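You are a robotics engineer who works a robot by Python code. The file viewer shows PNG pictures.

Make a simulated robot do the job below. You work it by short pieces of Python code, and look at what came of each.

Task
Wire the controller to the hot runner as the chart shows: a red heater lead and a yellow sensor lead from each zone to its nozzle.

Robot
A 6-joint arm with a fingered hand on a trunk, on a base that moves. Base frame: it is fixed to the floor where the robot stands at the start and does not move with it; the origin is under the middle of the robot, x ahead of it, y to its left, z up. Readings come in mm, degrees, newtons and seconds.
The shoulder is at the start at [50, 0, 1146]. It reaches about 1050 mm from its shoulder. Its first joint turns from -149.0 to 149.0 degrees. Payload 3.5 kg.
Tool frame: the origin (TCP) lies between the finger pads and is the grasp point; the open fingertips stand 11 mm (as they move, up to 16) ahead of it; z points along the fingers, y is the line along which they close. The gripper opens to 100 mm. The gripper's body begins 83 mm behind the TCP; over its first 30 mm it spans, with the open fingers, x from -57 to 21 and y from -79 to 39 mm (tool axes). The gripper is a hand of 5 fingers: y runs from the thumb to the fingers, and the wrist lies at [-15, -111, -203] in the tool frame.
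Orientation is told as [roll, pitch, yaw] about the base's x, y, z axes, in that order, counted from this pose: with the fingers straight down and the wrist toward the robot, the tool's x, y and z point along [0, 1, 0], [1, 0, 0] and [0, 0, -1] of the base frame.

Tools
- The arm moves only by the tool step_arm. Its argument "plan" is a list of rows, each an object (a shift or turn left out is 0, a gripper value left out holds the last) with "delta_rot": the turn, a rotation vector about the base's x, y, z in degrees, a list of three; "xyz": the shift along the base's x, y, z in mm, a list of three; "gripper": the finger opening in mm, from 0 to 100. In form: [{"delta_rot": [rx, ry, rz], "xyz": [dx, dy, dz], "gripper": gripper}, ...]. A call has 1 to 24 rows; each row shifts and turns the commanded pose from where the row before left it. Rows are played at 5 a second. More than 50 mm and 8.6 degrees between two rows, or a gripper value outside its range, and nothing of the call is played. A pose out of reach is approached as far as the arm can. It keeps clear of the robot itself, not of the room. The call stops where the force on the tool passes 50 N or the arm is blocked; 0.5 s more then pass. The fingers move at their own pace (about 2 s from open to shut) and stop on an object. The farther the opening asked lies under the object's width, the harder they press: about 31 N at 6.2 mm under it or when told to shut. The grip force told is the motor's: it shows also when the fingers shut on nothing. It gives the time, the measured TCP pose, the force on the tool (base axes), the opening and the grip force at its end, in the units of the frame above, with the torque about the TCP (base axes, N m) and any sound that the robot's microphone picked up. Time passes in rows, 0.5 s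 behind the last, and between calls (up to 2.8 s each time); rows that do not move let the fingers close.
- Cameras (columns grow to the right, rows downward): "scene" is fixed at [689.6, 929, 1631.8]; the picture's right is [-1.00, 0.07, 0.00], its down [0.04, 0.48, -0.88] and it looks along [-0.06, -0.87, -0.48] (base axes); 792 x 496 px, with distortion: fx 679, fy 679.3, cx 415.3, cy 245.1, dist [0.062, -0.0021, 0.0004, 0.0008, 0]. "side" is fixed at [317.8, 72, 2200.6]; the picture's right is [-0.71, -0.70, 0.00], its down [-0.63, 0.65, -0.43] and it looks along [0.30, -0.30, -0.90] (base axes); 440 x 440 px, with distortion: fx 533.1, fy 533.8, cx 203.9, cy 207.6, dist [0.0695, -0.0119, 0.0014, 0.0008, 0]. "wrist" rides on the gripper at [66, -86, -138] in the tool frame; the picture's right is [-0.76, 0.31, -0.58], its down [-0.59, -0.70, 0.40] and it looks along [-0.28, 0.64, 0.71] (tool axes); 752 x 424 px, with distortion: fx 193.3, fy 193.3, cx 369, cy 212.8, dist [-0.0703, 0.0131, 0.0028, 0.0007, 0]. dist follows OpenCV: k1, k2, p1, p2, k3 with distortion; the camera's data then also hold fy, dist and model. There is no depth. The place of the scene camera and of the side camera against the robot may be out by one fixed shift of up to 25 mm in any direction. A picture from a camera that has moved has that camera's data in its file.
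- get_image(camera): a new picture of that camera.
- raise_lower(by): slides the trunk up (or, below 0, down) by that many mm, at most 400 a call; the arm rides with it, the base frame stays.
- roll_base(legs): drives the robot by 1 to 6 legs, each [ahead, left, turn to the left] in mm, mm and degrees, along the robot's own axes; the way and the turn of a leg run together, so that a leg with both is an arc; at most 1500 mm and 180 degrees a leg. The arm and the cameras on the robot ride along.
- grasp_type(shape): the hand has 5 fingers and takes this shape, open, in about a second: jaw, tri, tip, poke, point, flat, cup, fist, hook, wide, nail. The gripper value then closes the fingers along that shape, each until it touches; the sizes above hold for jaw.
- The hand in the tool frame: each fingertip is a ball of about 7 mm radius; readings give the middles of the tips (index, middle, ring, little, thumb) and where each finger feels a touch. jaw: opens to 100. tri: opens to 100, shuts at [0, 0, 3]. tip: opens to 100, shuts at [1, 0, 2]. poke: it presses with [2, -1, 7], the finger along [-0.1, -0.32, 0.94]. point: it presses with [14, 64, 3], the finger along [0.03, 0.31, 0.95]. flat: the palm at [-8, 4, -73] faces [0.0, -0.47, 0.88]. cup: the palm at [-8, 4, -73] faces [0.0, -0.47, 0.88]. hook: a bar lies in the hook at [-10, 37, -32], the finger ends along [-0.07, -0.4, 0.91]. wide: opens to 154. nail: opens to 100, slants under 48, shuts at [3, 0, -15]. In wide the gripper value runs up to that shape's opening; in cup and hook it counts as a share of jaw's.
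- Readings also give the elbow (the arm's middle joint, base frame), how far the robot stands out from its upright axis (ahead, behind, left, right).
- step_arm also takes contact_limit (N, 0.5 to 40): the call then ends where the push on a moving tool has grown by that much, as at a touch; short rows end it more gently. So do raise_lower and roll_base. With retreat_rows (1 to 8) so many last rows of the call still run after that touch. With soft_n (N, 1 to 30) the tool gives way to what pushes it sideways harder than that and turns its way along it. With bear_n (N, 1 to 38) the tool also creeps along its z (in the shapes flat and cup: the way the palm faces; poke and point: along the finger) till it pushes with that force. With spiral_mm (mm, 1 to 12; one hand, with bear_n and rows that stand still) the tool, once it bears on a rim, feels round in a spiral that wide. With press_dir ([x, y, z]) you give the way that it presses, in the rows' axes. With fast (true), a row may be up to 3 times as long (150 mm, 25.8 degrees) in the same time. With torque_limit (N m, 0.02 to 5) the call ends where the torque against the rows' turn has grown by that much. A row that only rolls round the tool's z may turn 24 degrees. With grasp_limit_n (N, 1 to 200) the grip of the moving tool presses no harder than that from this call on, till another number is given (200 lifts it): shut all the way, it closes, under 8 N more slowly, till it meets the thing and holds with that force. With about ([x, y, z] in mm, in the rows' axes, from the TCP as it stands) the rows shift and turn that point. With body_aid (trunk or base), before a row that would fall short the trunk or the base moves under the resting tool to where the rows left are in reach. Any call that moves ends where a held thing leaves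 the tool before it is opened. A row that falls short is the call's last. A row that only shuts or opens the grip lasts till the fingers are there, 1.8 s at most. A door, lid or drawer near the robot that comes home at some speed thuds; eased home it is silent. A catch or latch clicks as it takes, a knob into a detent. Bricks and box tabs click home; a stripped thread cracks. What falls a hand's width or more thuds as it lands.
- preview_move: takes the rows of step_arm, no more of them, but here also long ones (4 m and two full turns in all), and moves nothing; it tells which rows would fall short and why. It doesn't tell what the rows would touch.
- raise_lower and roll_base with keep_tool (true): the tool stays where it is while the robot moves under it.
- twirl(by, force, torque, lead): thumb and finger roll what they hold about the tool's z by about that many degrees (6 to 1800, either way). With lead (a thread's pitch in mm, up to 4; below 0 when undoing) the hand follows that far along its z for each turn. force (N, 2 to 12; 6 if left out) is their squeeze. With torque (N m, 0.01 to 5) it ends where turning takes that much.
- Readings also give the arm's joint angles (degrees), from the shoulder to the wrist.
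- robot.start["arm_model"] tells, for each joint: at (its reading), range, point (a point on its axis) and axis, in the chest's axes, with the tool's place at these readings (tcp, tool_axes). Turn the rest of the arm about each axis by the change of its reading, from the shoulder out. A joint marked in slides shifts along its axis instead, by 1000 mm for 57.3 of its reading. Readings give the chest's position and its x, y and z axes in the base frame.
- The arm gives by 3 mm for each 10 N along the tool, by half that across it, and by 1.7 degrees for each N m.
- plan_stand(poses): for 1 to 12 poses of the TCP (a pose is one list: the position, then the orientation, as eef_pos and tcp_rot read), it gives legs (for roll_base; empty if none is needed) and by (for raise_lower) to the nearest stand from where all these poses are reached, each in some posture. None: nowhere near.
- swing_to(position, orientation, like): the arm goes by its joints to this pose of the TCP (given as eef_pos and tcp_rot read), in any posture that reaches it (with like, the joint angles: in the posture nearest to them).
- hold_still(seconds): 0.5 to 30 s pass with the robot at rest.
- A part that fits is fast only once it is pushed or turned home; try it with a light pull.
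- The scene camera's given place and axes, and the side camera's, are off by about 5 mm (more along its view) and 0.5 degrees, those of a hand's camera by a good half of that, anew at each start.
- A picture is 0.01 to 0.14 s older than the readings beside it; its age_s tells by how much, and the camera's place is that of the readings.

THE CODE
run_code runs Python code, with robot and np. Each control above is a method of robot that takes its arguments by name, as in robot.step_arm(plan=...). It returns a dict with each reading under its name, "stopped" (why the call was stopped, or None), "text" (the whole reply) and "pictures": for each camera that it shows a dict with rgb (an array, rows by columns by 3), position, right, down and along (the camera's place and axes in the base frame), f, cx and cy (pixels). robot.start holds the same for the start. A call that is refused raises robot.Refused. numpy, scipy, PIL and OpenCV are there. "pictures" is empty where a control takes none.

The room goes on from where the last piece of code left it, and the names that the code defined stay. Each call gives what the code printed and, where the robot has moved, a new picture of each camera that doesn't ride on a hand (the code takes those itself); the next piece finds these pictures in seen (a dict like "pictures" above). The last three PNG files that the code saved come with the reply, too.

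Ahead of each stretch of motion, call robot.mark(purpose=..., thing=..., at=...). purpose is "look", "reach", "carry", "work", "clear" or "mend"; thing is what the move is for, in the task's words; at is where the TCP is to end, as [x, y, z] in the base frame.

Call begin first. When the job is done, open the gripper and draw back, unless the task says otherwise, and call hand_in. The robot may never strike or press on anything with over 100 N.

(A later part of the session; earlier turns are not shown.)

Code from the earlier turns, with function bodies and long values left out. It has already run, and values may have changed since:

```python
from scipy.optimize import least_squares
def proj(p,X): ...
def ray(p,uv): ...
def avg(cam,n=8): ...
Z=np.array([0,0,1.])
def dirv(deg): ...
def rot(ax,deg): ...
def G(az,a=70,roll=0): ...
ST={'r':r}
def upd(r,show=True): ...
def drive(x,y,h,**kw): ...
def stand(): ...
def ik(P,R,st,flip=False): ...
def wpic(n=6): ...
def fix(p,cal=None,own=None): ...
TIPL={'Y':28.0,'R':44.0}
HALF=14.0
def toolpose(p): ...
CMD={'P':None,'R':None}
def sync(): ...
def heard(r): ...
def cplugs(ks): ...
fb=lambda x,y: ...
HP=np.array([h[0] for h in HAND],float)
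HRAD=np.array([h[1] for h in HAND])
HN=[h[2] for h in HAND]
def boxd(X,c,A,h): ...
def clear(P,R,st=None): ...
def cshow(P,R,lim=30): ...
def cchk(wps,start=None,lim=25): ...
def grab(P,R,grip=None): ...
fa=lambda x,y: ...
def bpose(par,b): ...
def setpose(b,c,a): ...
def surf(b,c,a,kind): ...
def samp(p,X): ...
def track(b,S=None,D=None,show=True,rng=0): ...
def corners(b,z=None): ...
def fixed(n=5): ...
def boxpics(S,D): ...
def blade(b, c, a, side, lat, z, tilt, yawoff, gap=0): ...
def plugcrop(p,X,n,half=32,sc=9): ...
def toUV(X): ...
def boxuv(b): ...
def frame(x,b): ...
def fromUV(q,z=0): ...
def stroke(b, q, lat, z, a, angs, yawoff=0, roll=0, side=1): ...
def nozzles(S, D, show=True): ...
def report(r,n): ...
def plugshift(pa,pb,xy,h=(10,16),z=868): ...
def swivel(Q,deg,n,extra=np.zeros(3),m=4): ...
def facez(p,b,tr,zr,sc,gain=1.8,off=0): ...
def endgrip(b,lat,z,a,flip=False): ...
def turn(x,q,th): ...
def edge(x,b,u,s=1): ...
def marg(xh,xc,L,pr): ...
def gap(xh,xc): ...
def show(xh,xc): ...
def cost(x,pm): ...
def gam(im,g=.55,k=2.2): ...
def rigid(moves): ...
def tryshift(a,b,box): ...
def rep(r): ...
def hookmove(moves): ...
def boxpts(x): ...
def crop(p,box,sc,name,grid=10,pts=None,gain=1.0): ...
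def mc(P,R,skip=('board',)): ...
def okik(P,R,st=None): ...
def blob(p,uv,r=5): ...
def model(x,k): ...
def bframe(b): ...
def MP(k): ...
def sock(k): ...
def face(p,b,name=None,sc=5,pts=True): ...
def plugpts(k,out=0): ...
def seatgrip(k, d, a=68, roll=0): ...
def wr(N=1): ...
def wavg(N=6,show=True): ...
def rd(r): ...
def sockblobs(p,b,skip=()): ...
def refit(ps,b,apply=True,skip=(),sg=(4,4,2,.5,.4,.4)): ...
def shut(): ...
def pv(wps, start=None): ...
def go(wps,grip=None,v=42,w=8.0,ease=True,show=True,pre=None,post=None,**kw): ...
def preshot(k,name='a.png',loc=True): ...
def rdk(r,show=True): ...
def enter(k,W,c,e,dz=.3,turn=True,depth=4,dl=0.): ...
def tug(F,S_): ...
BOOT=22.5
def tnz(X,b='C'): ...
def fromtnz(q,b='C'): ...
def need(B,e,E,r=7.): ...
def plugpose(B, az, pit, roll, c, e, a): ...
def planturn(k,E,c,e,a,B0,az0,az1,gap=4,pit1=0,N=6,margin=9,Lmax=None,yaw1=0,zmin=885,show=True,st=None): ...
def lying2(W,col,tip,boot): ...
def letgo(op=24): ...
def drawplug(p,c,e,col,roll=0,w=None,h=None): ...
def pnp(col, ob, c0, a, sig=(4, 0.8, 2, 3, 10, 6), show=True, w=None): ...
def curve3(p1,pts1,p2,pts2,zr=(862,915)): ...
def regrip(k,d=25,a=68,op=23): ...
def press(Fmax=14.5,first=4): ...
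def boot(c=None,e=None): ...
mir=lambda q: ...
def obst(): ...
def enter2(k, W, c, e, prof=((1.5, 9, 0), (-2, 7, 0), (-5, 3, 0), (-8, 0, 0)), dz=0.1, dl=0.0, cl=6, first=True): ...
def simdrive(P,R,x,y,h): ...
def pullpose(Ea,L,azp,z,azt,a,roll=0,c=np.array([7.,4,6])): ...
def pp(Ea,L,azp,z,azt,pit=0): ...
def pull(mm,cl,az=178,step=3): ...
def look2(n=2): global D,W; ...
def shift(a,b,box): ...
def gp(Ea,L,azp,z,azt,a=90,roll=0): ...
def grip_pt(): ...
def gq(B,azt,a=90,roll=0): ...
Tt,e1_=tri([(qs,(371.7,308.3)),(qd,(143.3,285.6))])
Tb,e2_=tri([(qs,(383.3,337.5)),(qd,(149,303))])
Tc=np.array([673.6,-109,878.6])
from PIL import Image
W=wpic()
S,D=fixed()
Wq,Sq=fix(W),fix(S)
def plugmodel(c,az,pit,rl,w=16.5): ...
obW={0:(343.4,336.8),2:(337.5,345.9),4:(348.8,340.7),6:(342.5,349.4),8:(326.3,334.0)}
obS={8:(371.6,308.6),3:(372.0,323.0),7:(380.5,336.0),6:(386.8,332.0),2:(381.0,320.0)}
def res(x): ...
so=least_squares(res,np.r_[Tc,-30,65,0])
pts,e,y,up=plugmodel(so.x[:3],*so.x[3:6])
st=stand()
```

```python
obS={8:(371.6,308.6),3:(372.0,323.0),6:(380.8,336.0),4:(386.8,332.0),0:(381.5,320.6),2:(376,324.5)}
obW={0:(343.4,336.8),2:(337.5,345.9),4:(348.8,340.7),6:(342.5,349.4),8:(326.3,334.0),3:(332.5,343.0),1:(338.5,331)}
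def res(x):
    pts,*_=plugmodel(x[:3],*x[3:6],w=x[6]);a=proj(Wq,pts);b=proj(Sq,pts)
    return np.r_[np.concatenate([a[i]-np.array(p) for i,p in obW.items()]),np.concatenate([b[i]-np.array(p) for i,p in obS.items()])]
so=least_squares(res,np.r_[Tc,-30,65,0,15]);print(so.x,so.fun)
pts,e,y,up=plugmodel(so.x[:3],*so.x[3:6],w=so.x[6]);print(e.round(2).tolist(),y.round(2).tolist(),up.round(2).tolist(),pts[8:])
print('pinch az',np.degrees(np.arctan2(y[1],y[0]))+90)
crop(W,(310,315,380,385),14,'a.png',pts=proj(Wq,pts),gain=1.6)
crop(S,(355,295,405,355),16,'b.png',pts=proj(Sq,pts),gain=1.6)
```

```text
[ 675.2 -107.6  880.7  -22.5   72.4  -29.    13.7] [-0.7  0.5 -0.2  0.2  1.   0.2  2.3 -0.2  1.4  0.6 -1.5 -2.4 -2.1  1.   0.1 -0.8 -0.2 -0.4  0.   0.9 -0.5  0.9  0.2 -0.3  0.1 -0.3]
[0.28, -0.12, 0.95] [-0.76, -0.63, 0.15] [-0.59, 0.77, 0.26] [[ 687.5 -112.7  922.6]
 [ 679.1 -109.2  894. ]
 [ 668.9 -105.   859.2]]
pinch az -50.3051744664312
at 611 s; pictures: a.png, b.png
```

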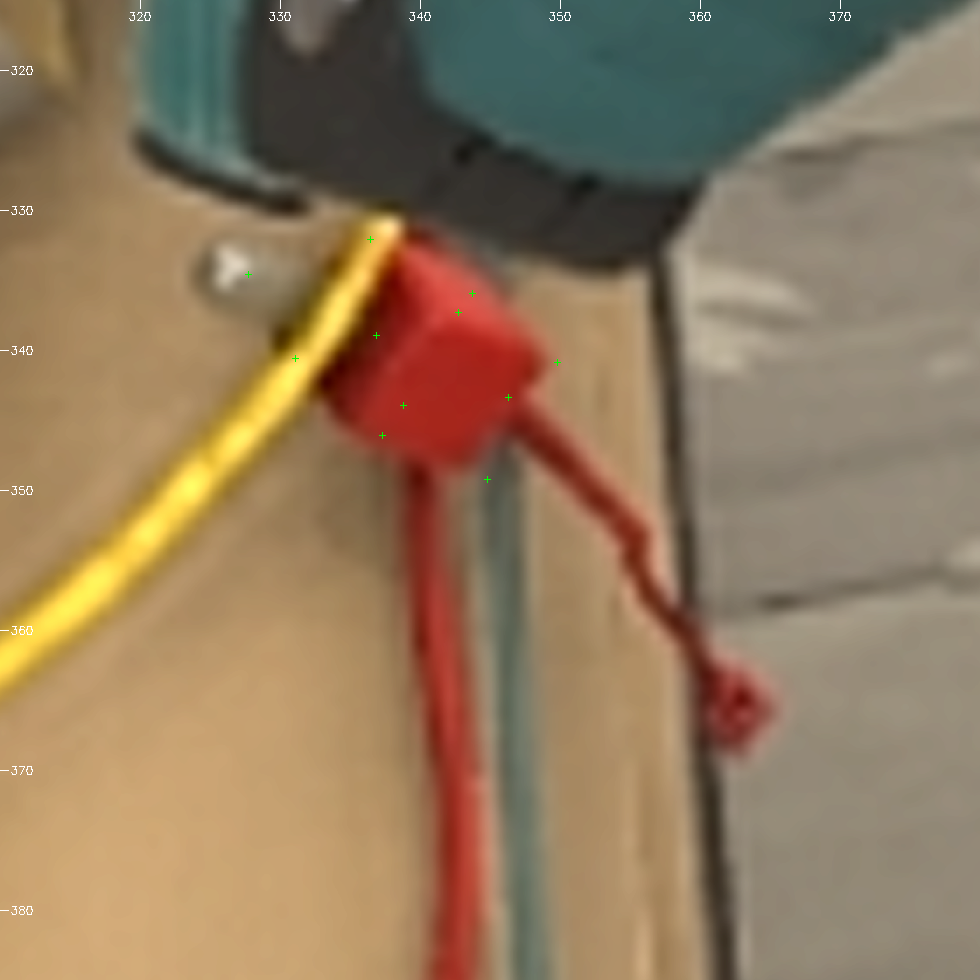

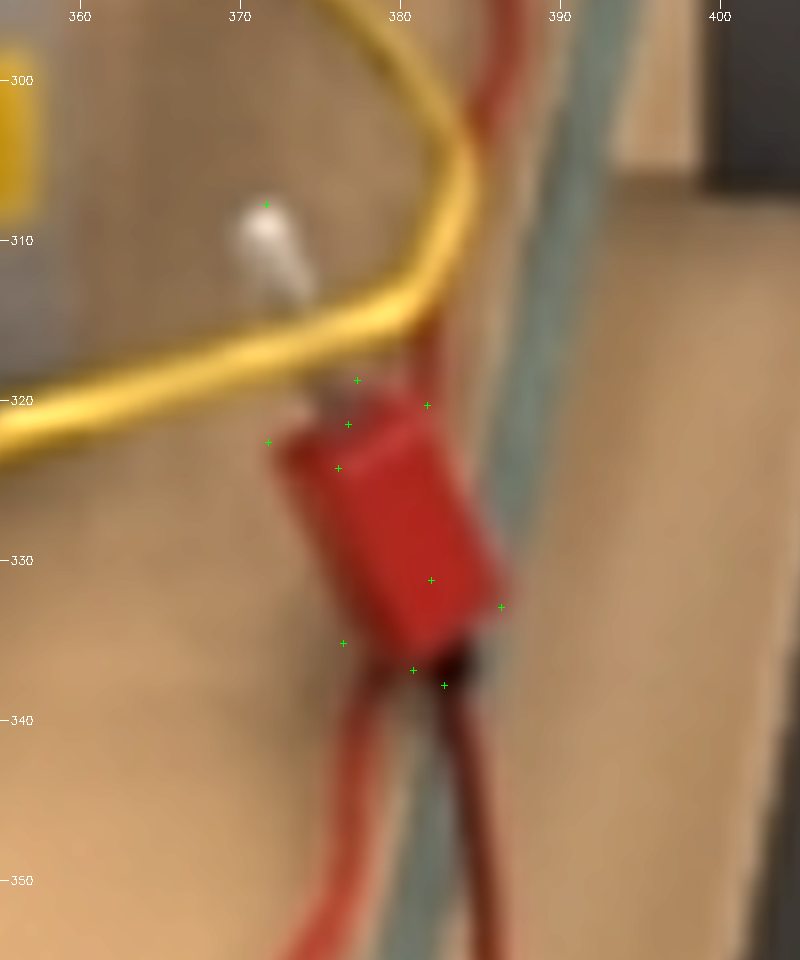

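```python
Tc=so.x[:3].copy();Te=e.copy();Ty=y.copy()
Rg=G(-49,43,-8);print(Rg[:,1],Ty, ik(Tc,Rg,stand()).round())
Pp=Tc-Rg[:,2]*48-Rg[:,0]*1
sync()
w=[(np.array([640,-95,975.]),G(-46,45,-6)),(Pp,Rg)]
cchk(w)
robot.mark(purpose='mend',thing='red heater lead hanging over the bench edge: reach for its top plug',at=Tc.tolist())
r=go(w,grip=30,v=32)
W=wpic();S,D=fixed();Wq,Sq=fix(W),fix(S)
pts,e,y,up=plugmodel(so.x[:3],*so.x[3:6],w=15)
uv=proj(Wq,pts);print(uv.round(1));c=uv[:8].mean(0).astype(int)
crop(W,(c[0]-45,c[1]-45,c[0]+45,c[1]+45),11,'a.png',pts=uv,gain=1.6)
crop(S,(355,280,425,355),13,'b.png',pts=proj(Sq,pts),gain=1.6)
print(ST['r']['fingertips'])
```

```text
[-0.7 -0.6  0.1] [-0.8 -0.6  0.1] [-26.  69. 597. -68. -67. 157.]
rows 6 ok min [-28.3  71.  508.7 -67.3 -69.7 113.1] max [-15.6  93.4 558.3 -43.  -63.4 155.9]
clearance {}
t 612.5 pos [653.8, -76.6, 912.9] rpy [47.1, -8.0, -138.8] F [-0.2, 0.1, 0.0] w 31.4 0.0 q [-28.2, 71.1, 0.0, 4.4, -67.4, -69.3, 155.8]  
    joints allow a turn about the tool's z of: [30.0, -80.0] | stops so far: 1, the hardest at 51 N
[[335.3 247.2]
 [324.7 246.7]
 [328.6 259.6]
 [317.9 258.6]
 [348.2 262.4]
 [337.9 261.4]
 [342.6 274.5]
 [332.1 273. ]
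 [309.5 234. ]
 [326.6 252.9]
 [343.8 271.8]]
[[1.1, 11.8, 2.9], [-9.0, -11.9, -34.2], [-22.9, -17.2, -41.6], [-33.3, -16.1, -50.6], [0.0, -21.1, 2.5]]
at 612 s; pictures: scene, side, a.png, b.png
```

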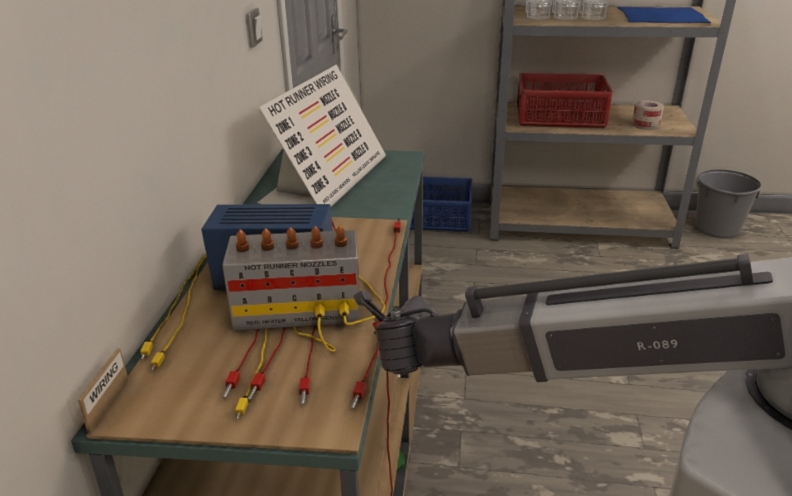

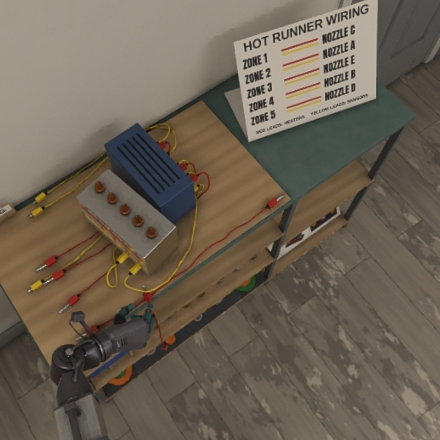

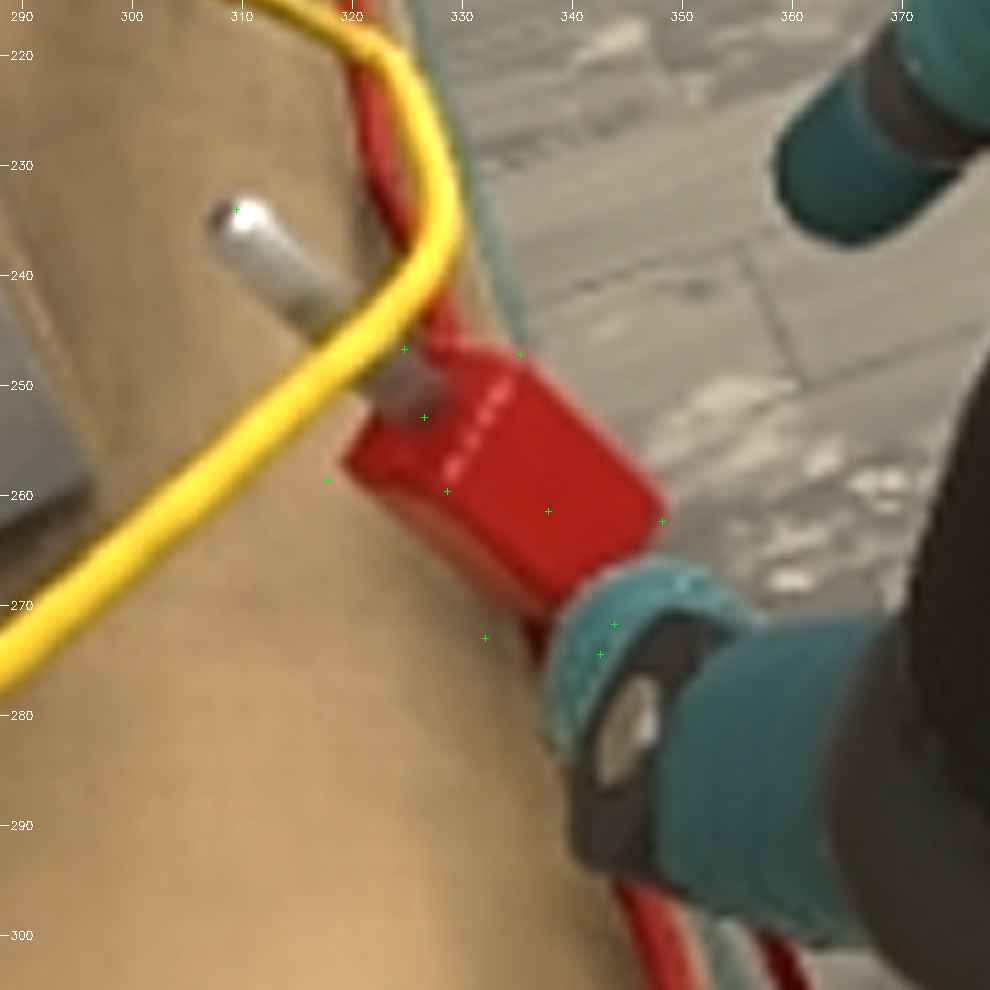

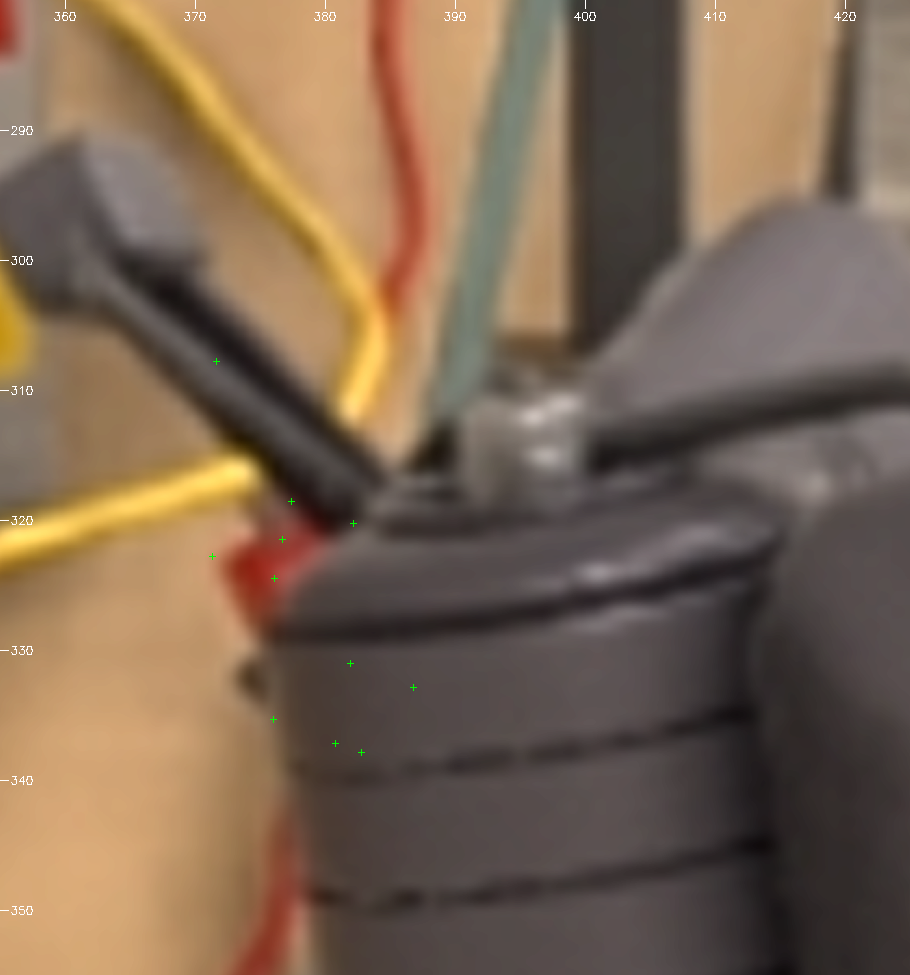

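```python
r=robot.get_image(camera='wrist');print(r['text'][:600])
W=wpic();Wq=fix(W)
P,R=toolpose(W)
crop(W,(285,205,395,305),9,'a.png',pts=np.vstack([proj(Wq,pts),proj(Wq,P+np.array([[1,22,2],[0,-22,2.5]])@R.T)]),gain=1.6)
print('plug in tool',R.T@(Tc-P), R.T@Te, R.T@Ty)
```

```text
taken
plug in tool [ 0.6 -1.2 50. ] [ 0.9  0.  -0.5] [-0.  1. -0.]
at 612 s; pictures: a.png
```

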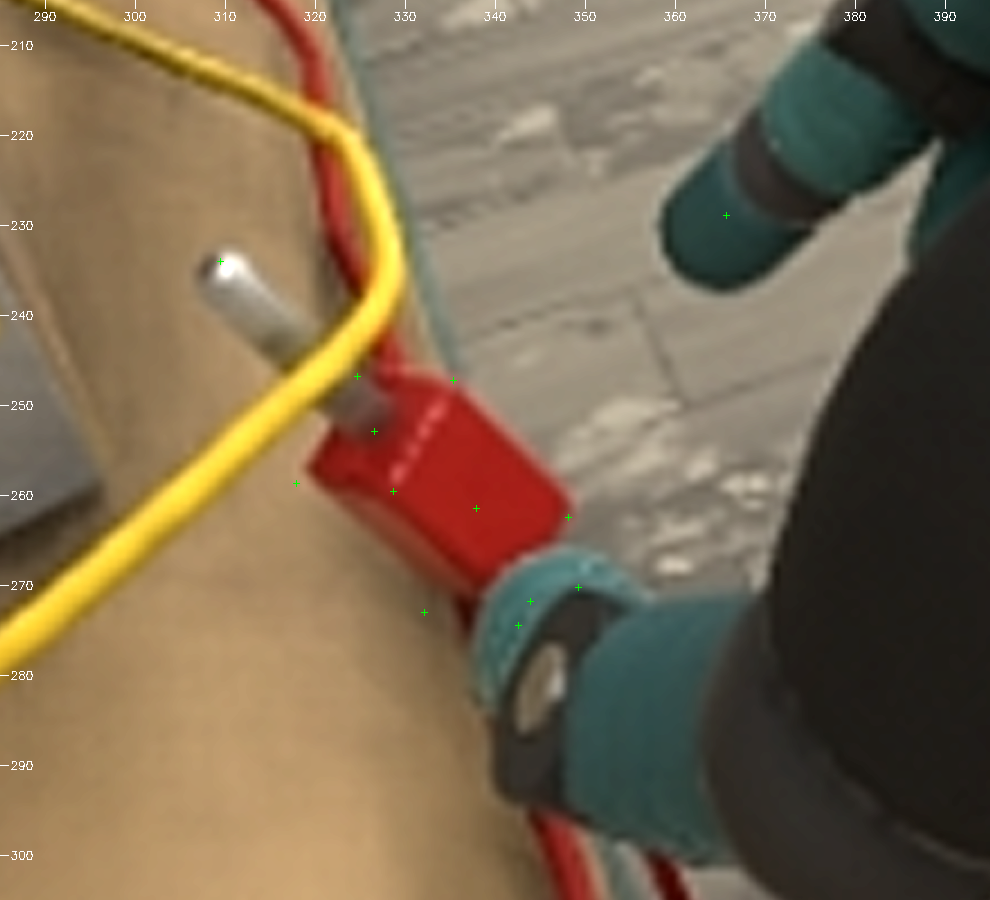

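```python
r=upd(robot.hold_still(seconds=0.5));print(r['fingertips'])
W=wpic();Wq=fix(W);P,R=toolpose(W);ft=np.array(r['fingertips'])
crop(W,(285,205,395,305),9,'a.png',pts=np.vstack([proj(Wq,pts),proj(Wq,P+ft[[0,4]]@R.T)]),gain=1.6)
print('plug in tool',R.T@(Tc-P))
```

```text
t 613.0 pos [653.8, -76.7, 913.3] rpy [47.0, -8.0, -138.8] F [-0.3, 0.2, -0.5] w 27.0 0.1 q [-28.1, 71.2, 0.0, 4.3, -67.3, -69.3, 155.6]  
    mean force: [-0.27, 0.07, -0.34] | stops so far: 1, the hardest at 51 N
[[-0.7, 20.7, 3.5], [-8.3, -11.2, -33.6], [-22.8, -17.1, -40.8], [-33.0, -16.3, -48.4], [0.6, -21.8, 2.6]]
plug in tool [ 0.4 -1.3 50.1]
at 613 s; pictures: scene, side, a.png
```

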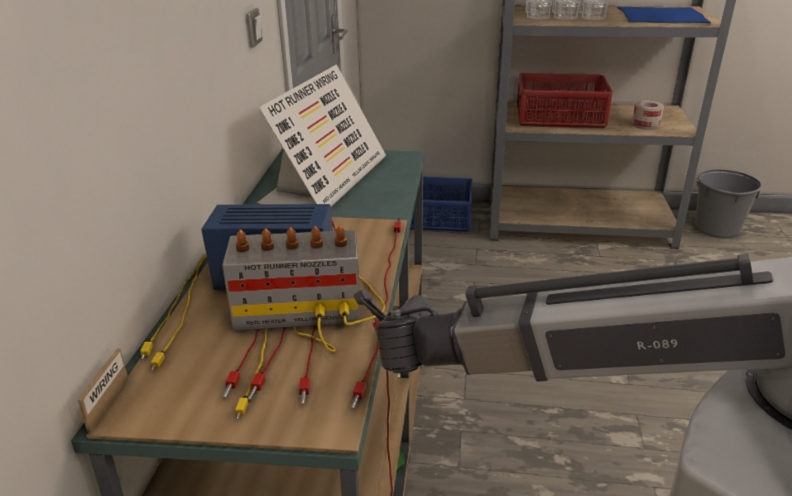

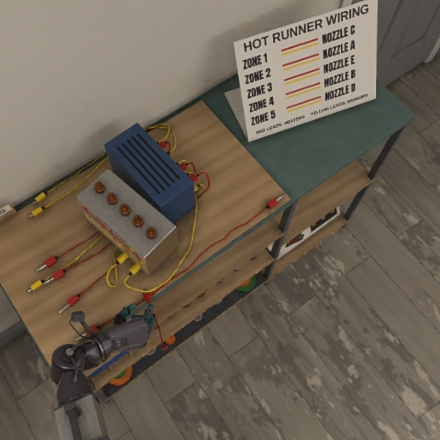

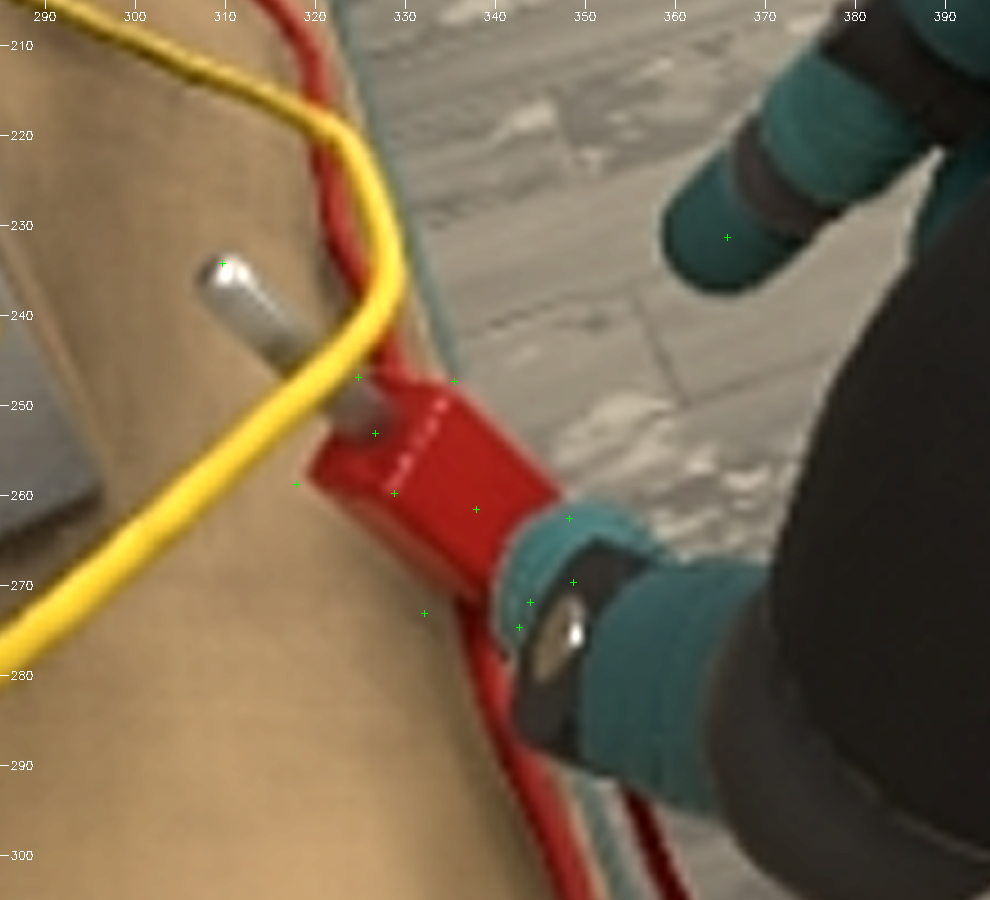

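```python
Rc_=CMD['R'].copy();Pn=CMD['P']+Rc_@np.array([0.3,-0.5,47.3])
r=go([(Pn,Rc_)],v=13)
W=wpic();Wq=fix(W);P,R=toolpose(W);ft=np.array(r['fingertips']);print(ft[[0,4]])
crop(W,(305,205,395,295),11,'a.png',pts=np.vstack([proj(Wq,pts),proj(Wq,P+ft[[0,4]]@R.T)]),gain=1.6)
print('plug in tool',R.T@(Tc-P))
```

```text
t 614.3 pos [674.1, -104.2, 881.1] rpy [47.0, -8.0, -138.8] F [0.3, 0.2, -0.7] w 27.2 0.1 q [-26.2, 69.2, 0.0, 6.6, -68.4, -66.9, 156.9]  
    joints allow a turn about the tool's z of: [30.0, -100.0] | stops so far: 1, the hardest at 51 N
[[ -0.7  20.7   3.5]
 [ -0.5 -23.2   1.9]]
plug in tool [ 0.6 -0.3  1.4]
at 614 s; pictures: scene, side, a.png
```

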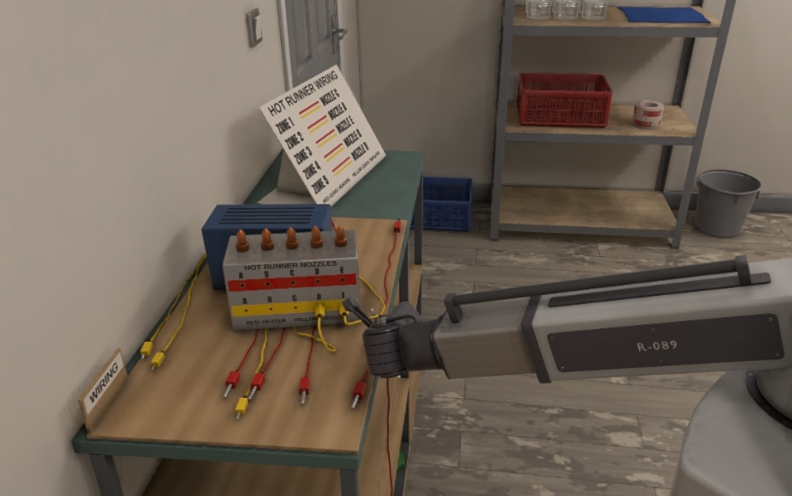

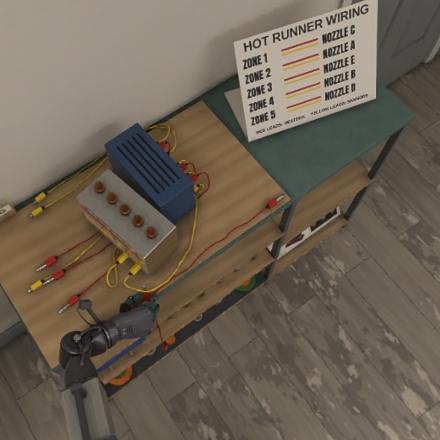

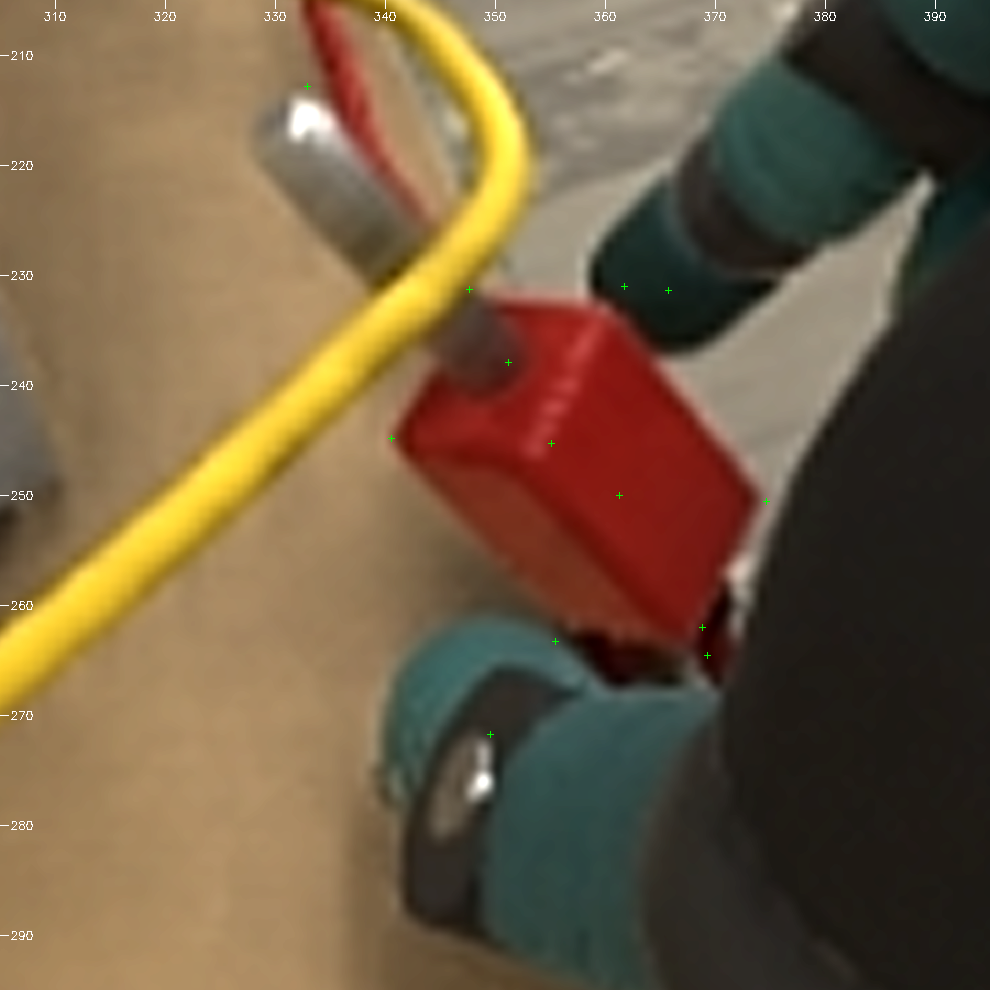

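```python
W=shut();Wq=fix(W);P,R=toolpose(W);ft=np.array(ST['r']['fingertips'])
crop(W,(305,205,395,295),11,'a.png',pts=np.vstack([proj(Wq,pts),proj(Wq,P+ft[[0,4]]@R.T)]),gain=1.6)
```

```text
t 615.8 pos [674.1, -104.1, 881.2] rpy [47.1, -8.0, -138.7] F [-0.7, 1.0, 0.0] w 18.4 18.8 q [-26.2, 69.2, 0.0, 6.6, -68.4, -66.9, 156.9]  
    mean force: [0.1, 0.14, 0.11] | touch: [[0.7, 13.3, 2.3], -, -, -, [-0.1, -3.0, 2.0]] | joints allow a turn about the tool's z of: [30.0, -100.0] | stops so far: 1, the hardest at 51 N
t 616.6 pos [674.0, -104.0, 881.2] rpy [47.1, -8.0, -138.7] F [-0.5, -0.1, 0.8] w 14.3 31.2 q [-26.2, 69.2, 0.0, 6.6, -68.4, -66.9, 156.9]  
    mean force: [-0.01, 0.07, -0.03] | touch: [[0.1, 13.1, 3.4], -, -, -, [0.3, -2.5, 1.9]] | joints allow a turn about the tool's z of: [30.0, -100.0] | stops so far: 1, the hardest at 51 N
[[0.1, 16.4, 3.2], [-8.9, -14.1, -39.4], [-22.6, -19.1, -50.3], [-32.0, -17.8, -59.2], [-0.3, -8.3, 0.7]]
at 617 s; pictures: scene, side, a.png
```

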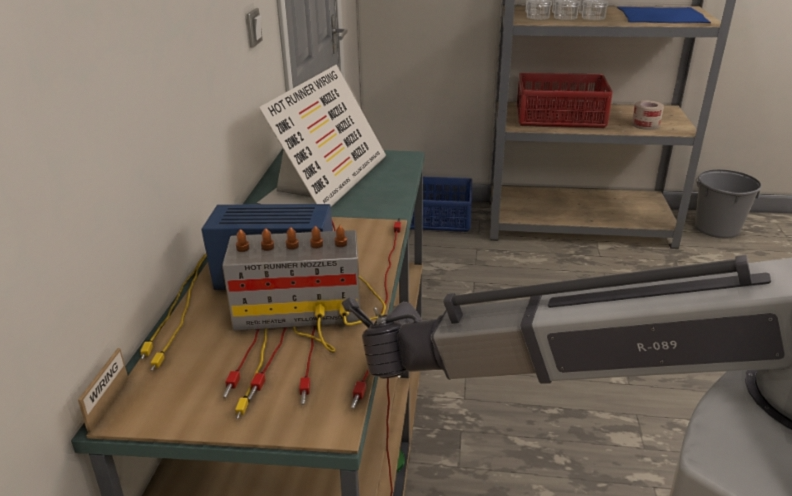

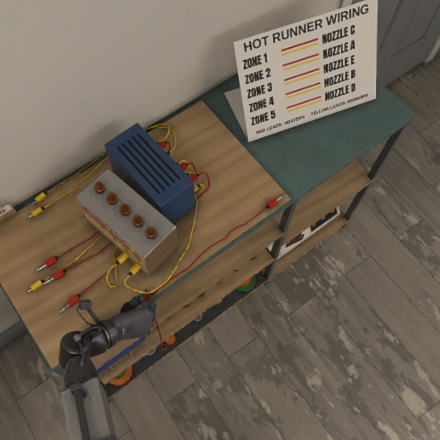

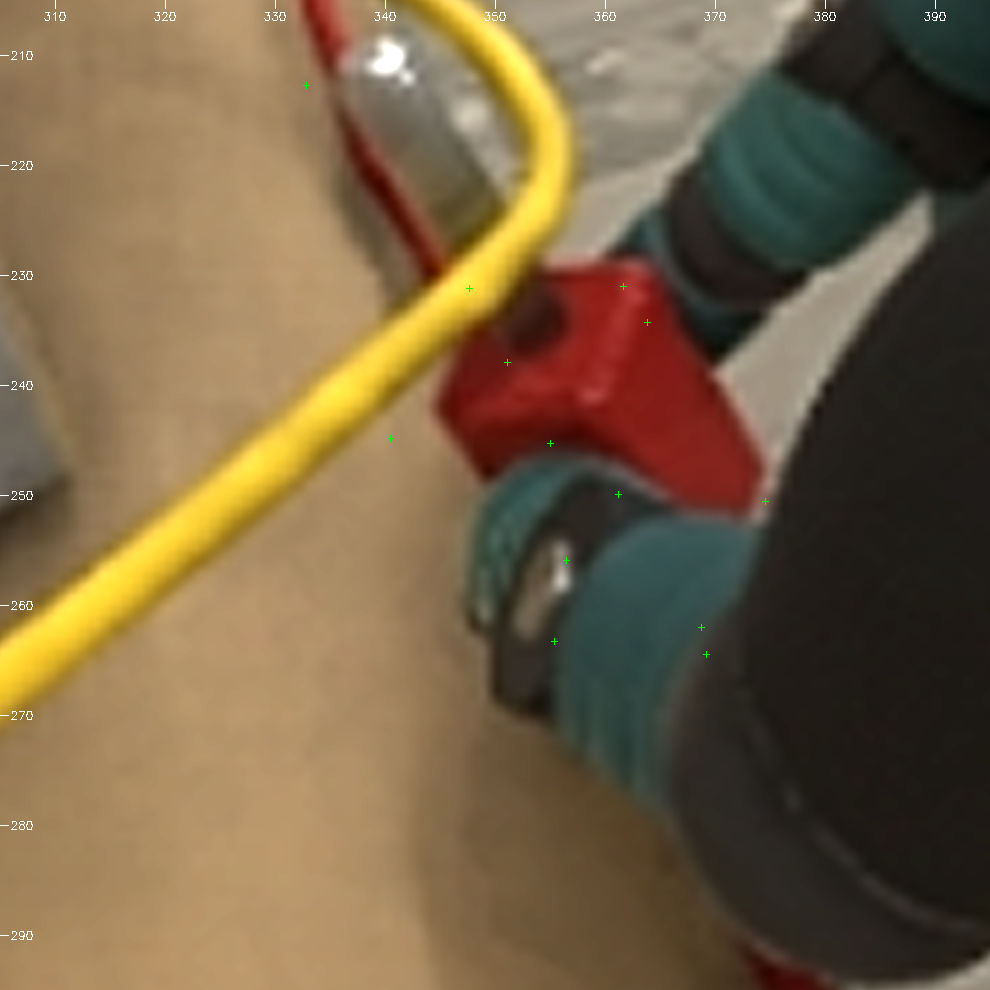

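```python
P0=CMD['P'].copy();o=-dirv(-28)
w=[(P0+o*12+Z*2,G(-49,54,-6)),(P0+o*25-Z*2,G(-49,66,-4)),(P0+o*38-Z*17,G(-49,68,-3)),(P0+o*66-Z*17,G(-49,66,-2))]
cchk(w)
robot.mark(purpose='mend',thing='red heater lead: unhook its plug from the yellow lead',at=w[-1][0].tolist())
r=go(w,v=10,w=7)
W=wpic();S,D=fixed()
crop(W,(260,150,440,320),5.5,'a.png',gain=1.5)
crop(S,(300,250,470,496),4,'b.png',gain=1.5)
print(r['fingertips'],r['trunk travel left (down, up)'],r['stands out'])
```

```text
rows 6 ok min [-26.4  69.  567.6 -68.5 -77.  132.3] max [-23.2  75.2 606.1 -46.6 -67.1 157.1]
clearance {'board': (16, 'thumb', 5)}
t 620.1 pos [615.3, -74.0, 864.3] rpy [23.8, -2.0, -139.1] F [-0.1, -0.2, 0.2] w 14.2 30.8 q [-22.9, 73.3, 0.0, 5.1, -46.7, -74.6, 133.2]  
    touch: [[0.1, 12.8, 2.9], -, -, -, [-1.0, -2.7, 1.8]] | joints allow a turn about the tool's z of: [60.0, -60.0] | stops so far: 1, the hardest at 51 N
[[0.1, 16.4, 3.2], [-7.7, -15.5, -48.5], [-22.9, -18.9, -55.6], [-32.0, -16.9, -61.6], [-0.3, -8.3, 0.7]] [-699.0, 11.0] [664.0, 323.0, 310.0, 310.0]
at 624 s; pictures: scene, side, a.png, b.png
```

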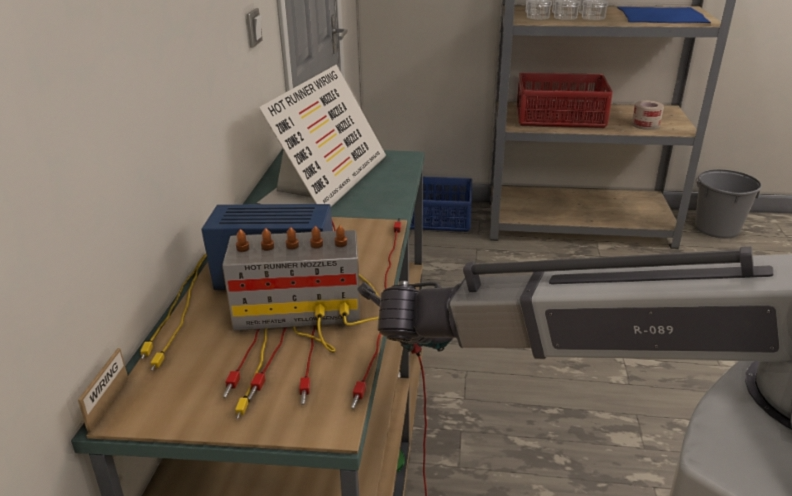

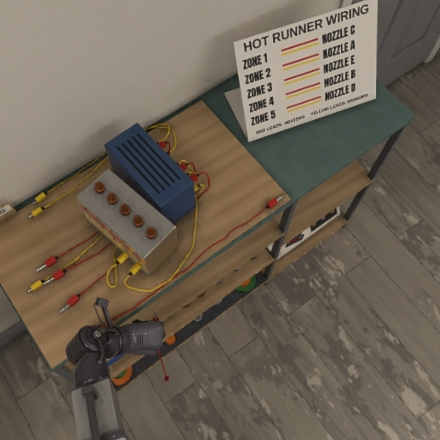

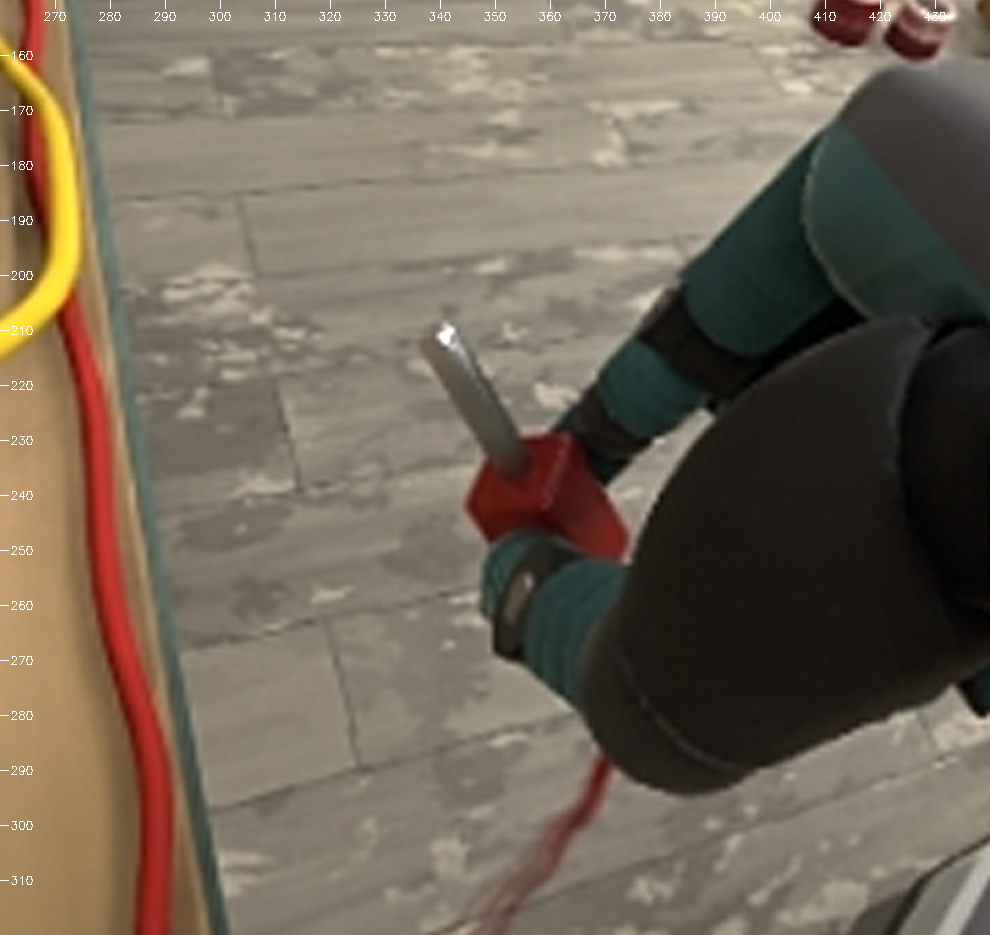

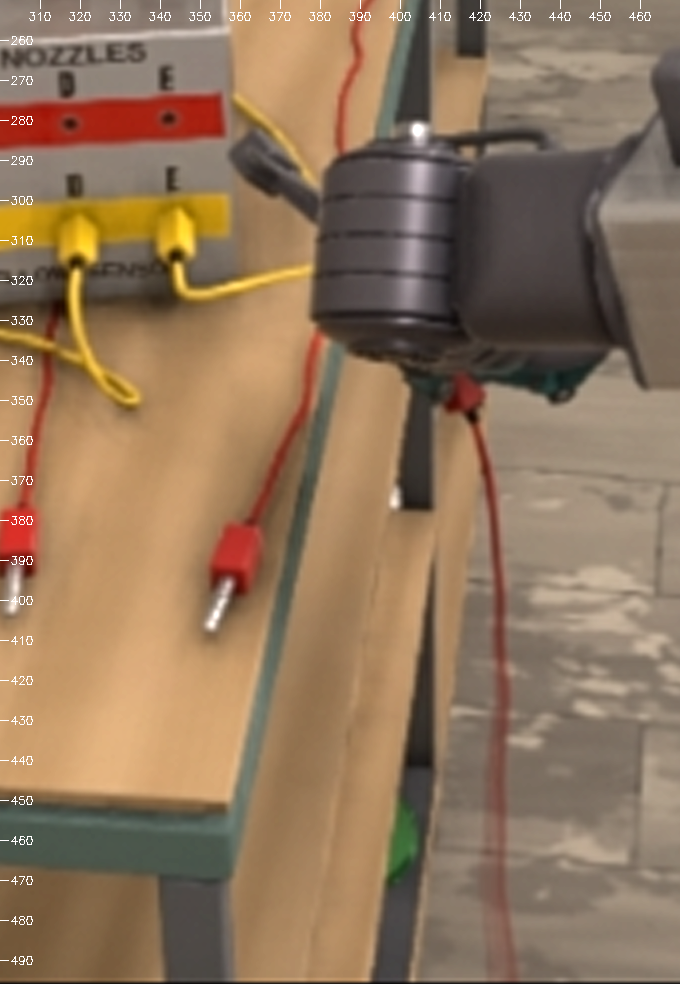

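```python
Pl=np.array([577,-255,1520.]);Rl=G(-22,38,0)
w=[(Pl,Rl)];cchk(w);print(pv(w))
Pn,Rn=simdrive(Pl,Rl,315,350,-62)
stN=(315,350,-62,1204.6)
for P_,R_ in [(Pn,Rn),([715,-520,1490],G(-32,36)),([712,-460,1420],G(-32,42)),([700,-260,1220],G(-35,60)),([700,-260,1220],G(-55,60)),([700,-260,1220],G(-70,60)),([700,-100,1040],G(-50,75)),([700,-100,1040],G(-75,75)),([715,-20,950],G(-60,80)),([715,-20,950],G(-80,80)),([770,-20,885],G(-60,85)),([770,-20,885],G(-40,85))]:
    print(P_,ik(np.array(P_,float),R_,stN).round())
```

```text
rows 18 ok min [-23.2  73.1 515.4 -46.9 -74.6  74.8] max [  3.3 130.  666.9 -11.5 -70.3 133.6]
clearance {}
(True, 'every row is in reach')
end [ 629. -347. 1520.] az -34.0 {}
[ 628.7 -347.3 1520. ] [  3. 130. 667. -12. -70.  75.]
[715, -520, 1490] [  4. 119. 803. -10. -58.  76.]
[712, -460, 1420] [  1. 117. 738. -14. -61.  76.]
[700, -260, 1220] [-11. 109. 557. -30. -73.  84.]
[700, -260, 1220] [-16. 108. 591. -41. -86. 104.]
[700, -260, 1220] [-18. 107. 626. -46. -96. 116.]
[700, -100, 1040] [-27.  93. 494. -39. -90. 109.]
[700, -100, 1040] [ -28.   93.  550.  -38. -106.  129.]
[715, -20, 950] [-35.  83. 506. -36. -97. 126.]
[715, -20, 950] [ -34.   84.  545.  -30. -108.  142.]
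[770, -20, 885] [-37.  78. 578. -33. -97. 128.]
[770, -20, 885] [-38.  77. 540. -37. -85. 113.]
at 626 s; pictures: scene, side
```

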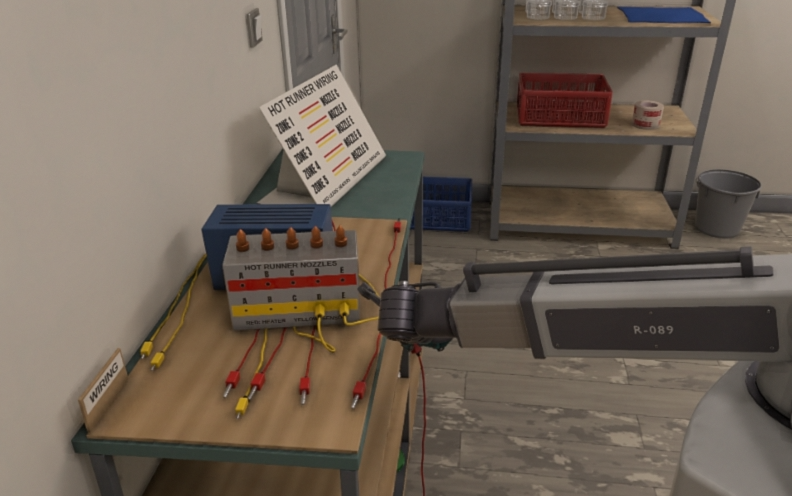

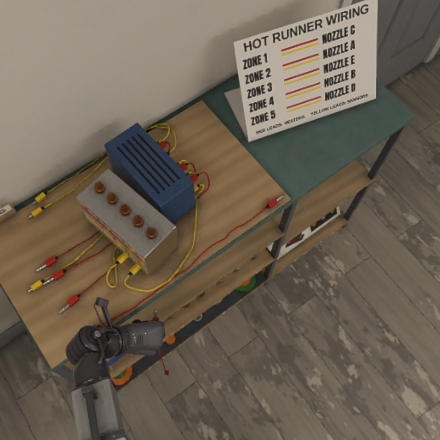

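```python
robot.mark(purpose='mend',thing='red heater lead: lift it back above the bench',at=Pl.tolist())
r=go(w,v=31)
S=avg('scene',1);S['cam']='scene'
crop(S,(300,0,520,420),2.4,'b.png',gain=1.4,grid=20)
print(r['fingertips'])
```

```text
t 631.2 pos [575.8, -253.4, 1518.6] rpy [52.0, -0.2, -112.3] F [1.1, 0.1, -0.4] w 14.5 31.0 q [3.3, 130.0, 0.0, 10.7, -11.9, -70.3, 75.2]  
    touch: [[-0.6, 12.1, 2.8], -, -, -, [0.0, -3.5, 1.6]] | joints allow a turn about the tool's z of: [80.0, -180.0] | stops so far: 1, the hardest at 51 N
[[0.1, 16.4, 3.2], [-7.7, -15.5, -48.5], [-22.9, -18.9, -55.6], [-32.0, -16.9, -61.6], [-0.3, -8.1, 2.6]]
at 631 s; pictures: scene, side, b.png
```

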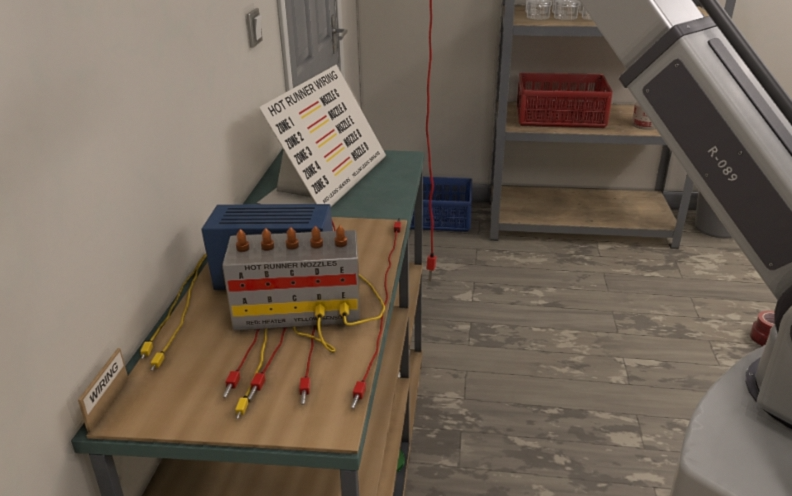

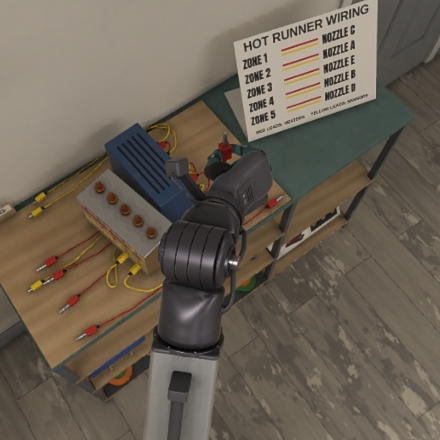

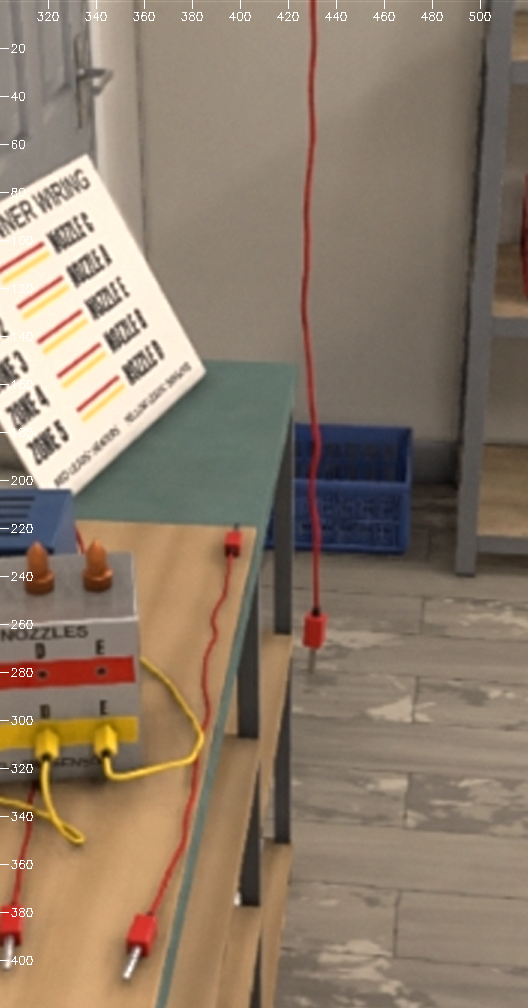

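```python
Sq=fix(S);d=ray(Sq,(430,280.5))[0];o=Sq['position']
for y_ in (-235,-250,-265): print(o+d*(y_-o[1])/d[1])
```

```text
[ 569.5 -235.   898.9]
[ 568.1 -250.   889.3]
[ 566.7 -265.   879.8]
at 631 s; pictures: none, as the robot has not moved
```

```python
robot.mark(purpose='carry',thing='red heater lead, back onto the board',at=[629,-347,1520])
r=drive(315,350,-62);sync()
S=avg('scene',1);S['cam']='scene'
crop(S,(300,0,520,420),2.4,'b.png',gain=1.4,grid=20)
print(r['fingertips'])
```

```text
t 633.1 pos [630.0, -345.5, 1519.3] rpy [52.1, -0.2, -124.2] F [-0.6, 0.3, -0.4] w 14.5 31.0 q [3.3, 130.0, 0.0, 10.7, -11.9, -70.3, 75.2]  
    touch: [[0.4, 12.5, 2.9], -, -, -, [-0.8, -3.3, 1.8]] | stops so far: 1, the hardest at 51 N
base (314.4, 349.1, -61.894821346885294, 1204.0)
[[0.1, 16.4, 3.2], [-7.7, -15.5, -48.5], [-22.9, -18.9, -55.6], [-32.0, -16.9, -61.6], [-0.3, -8.1, 2.6]]
at 633 s; pictures: scene, side, b.png
```

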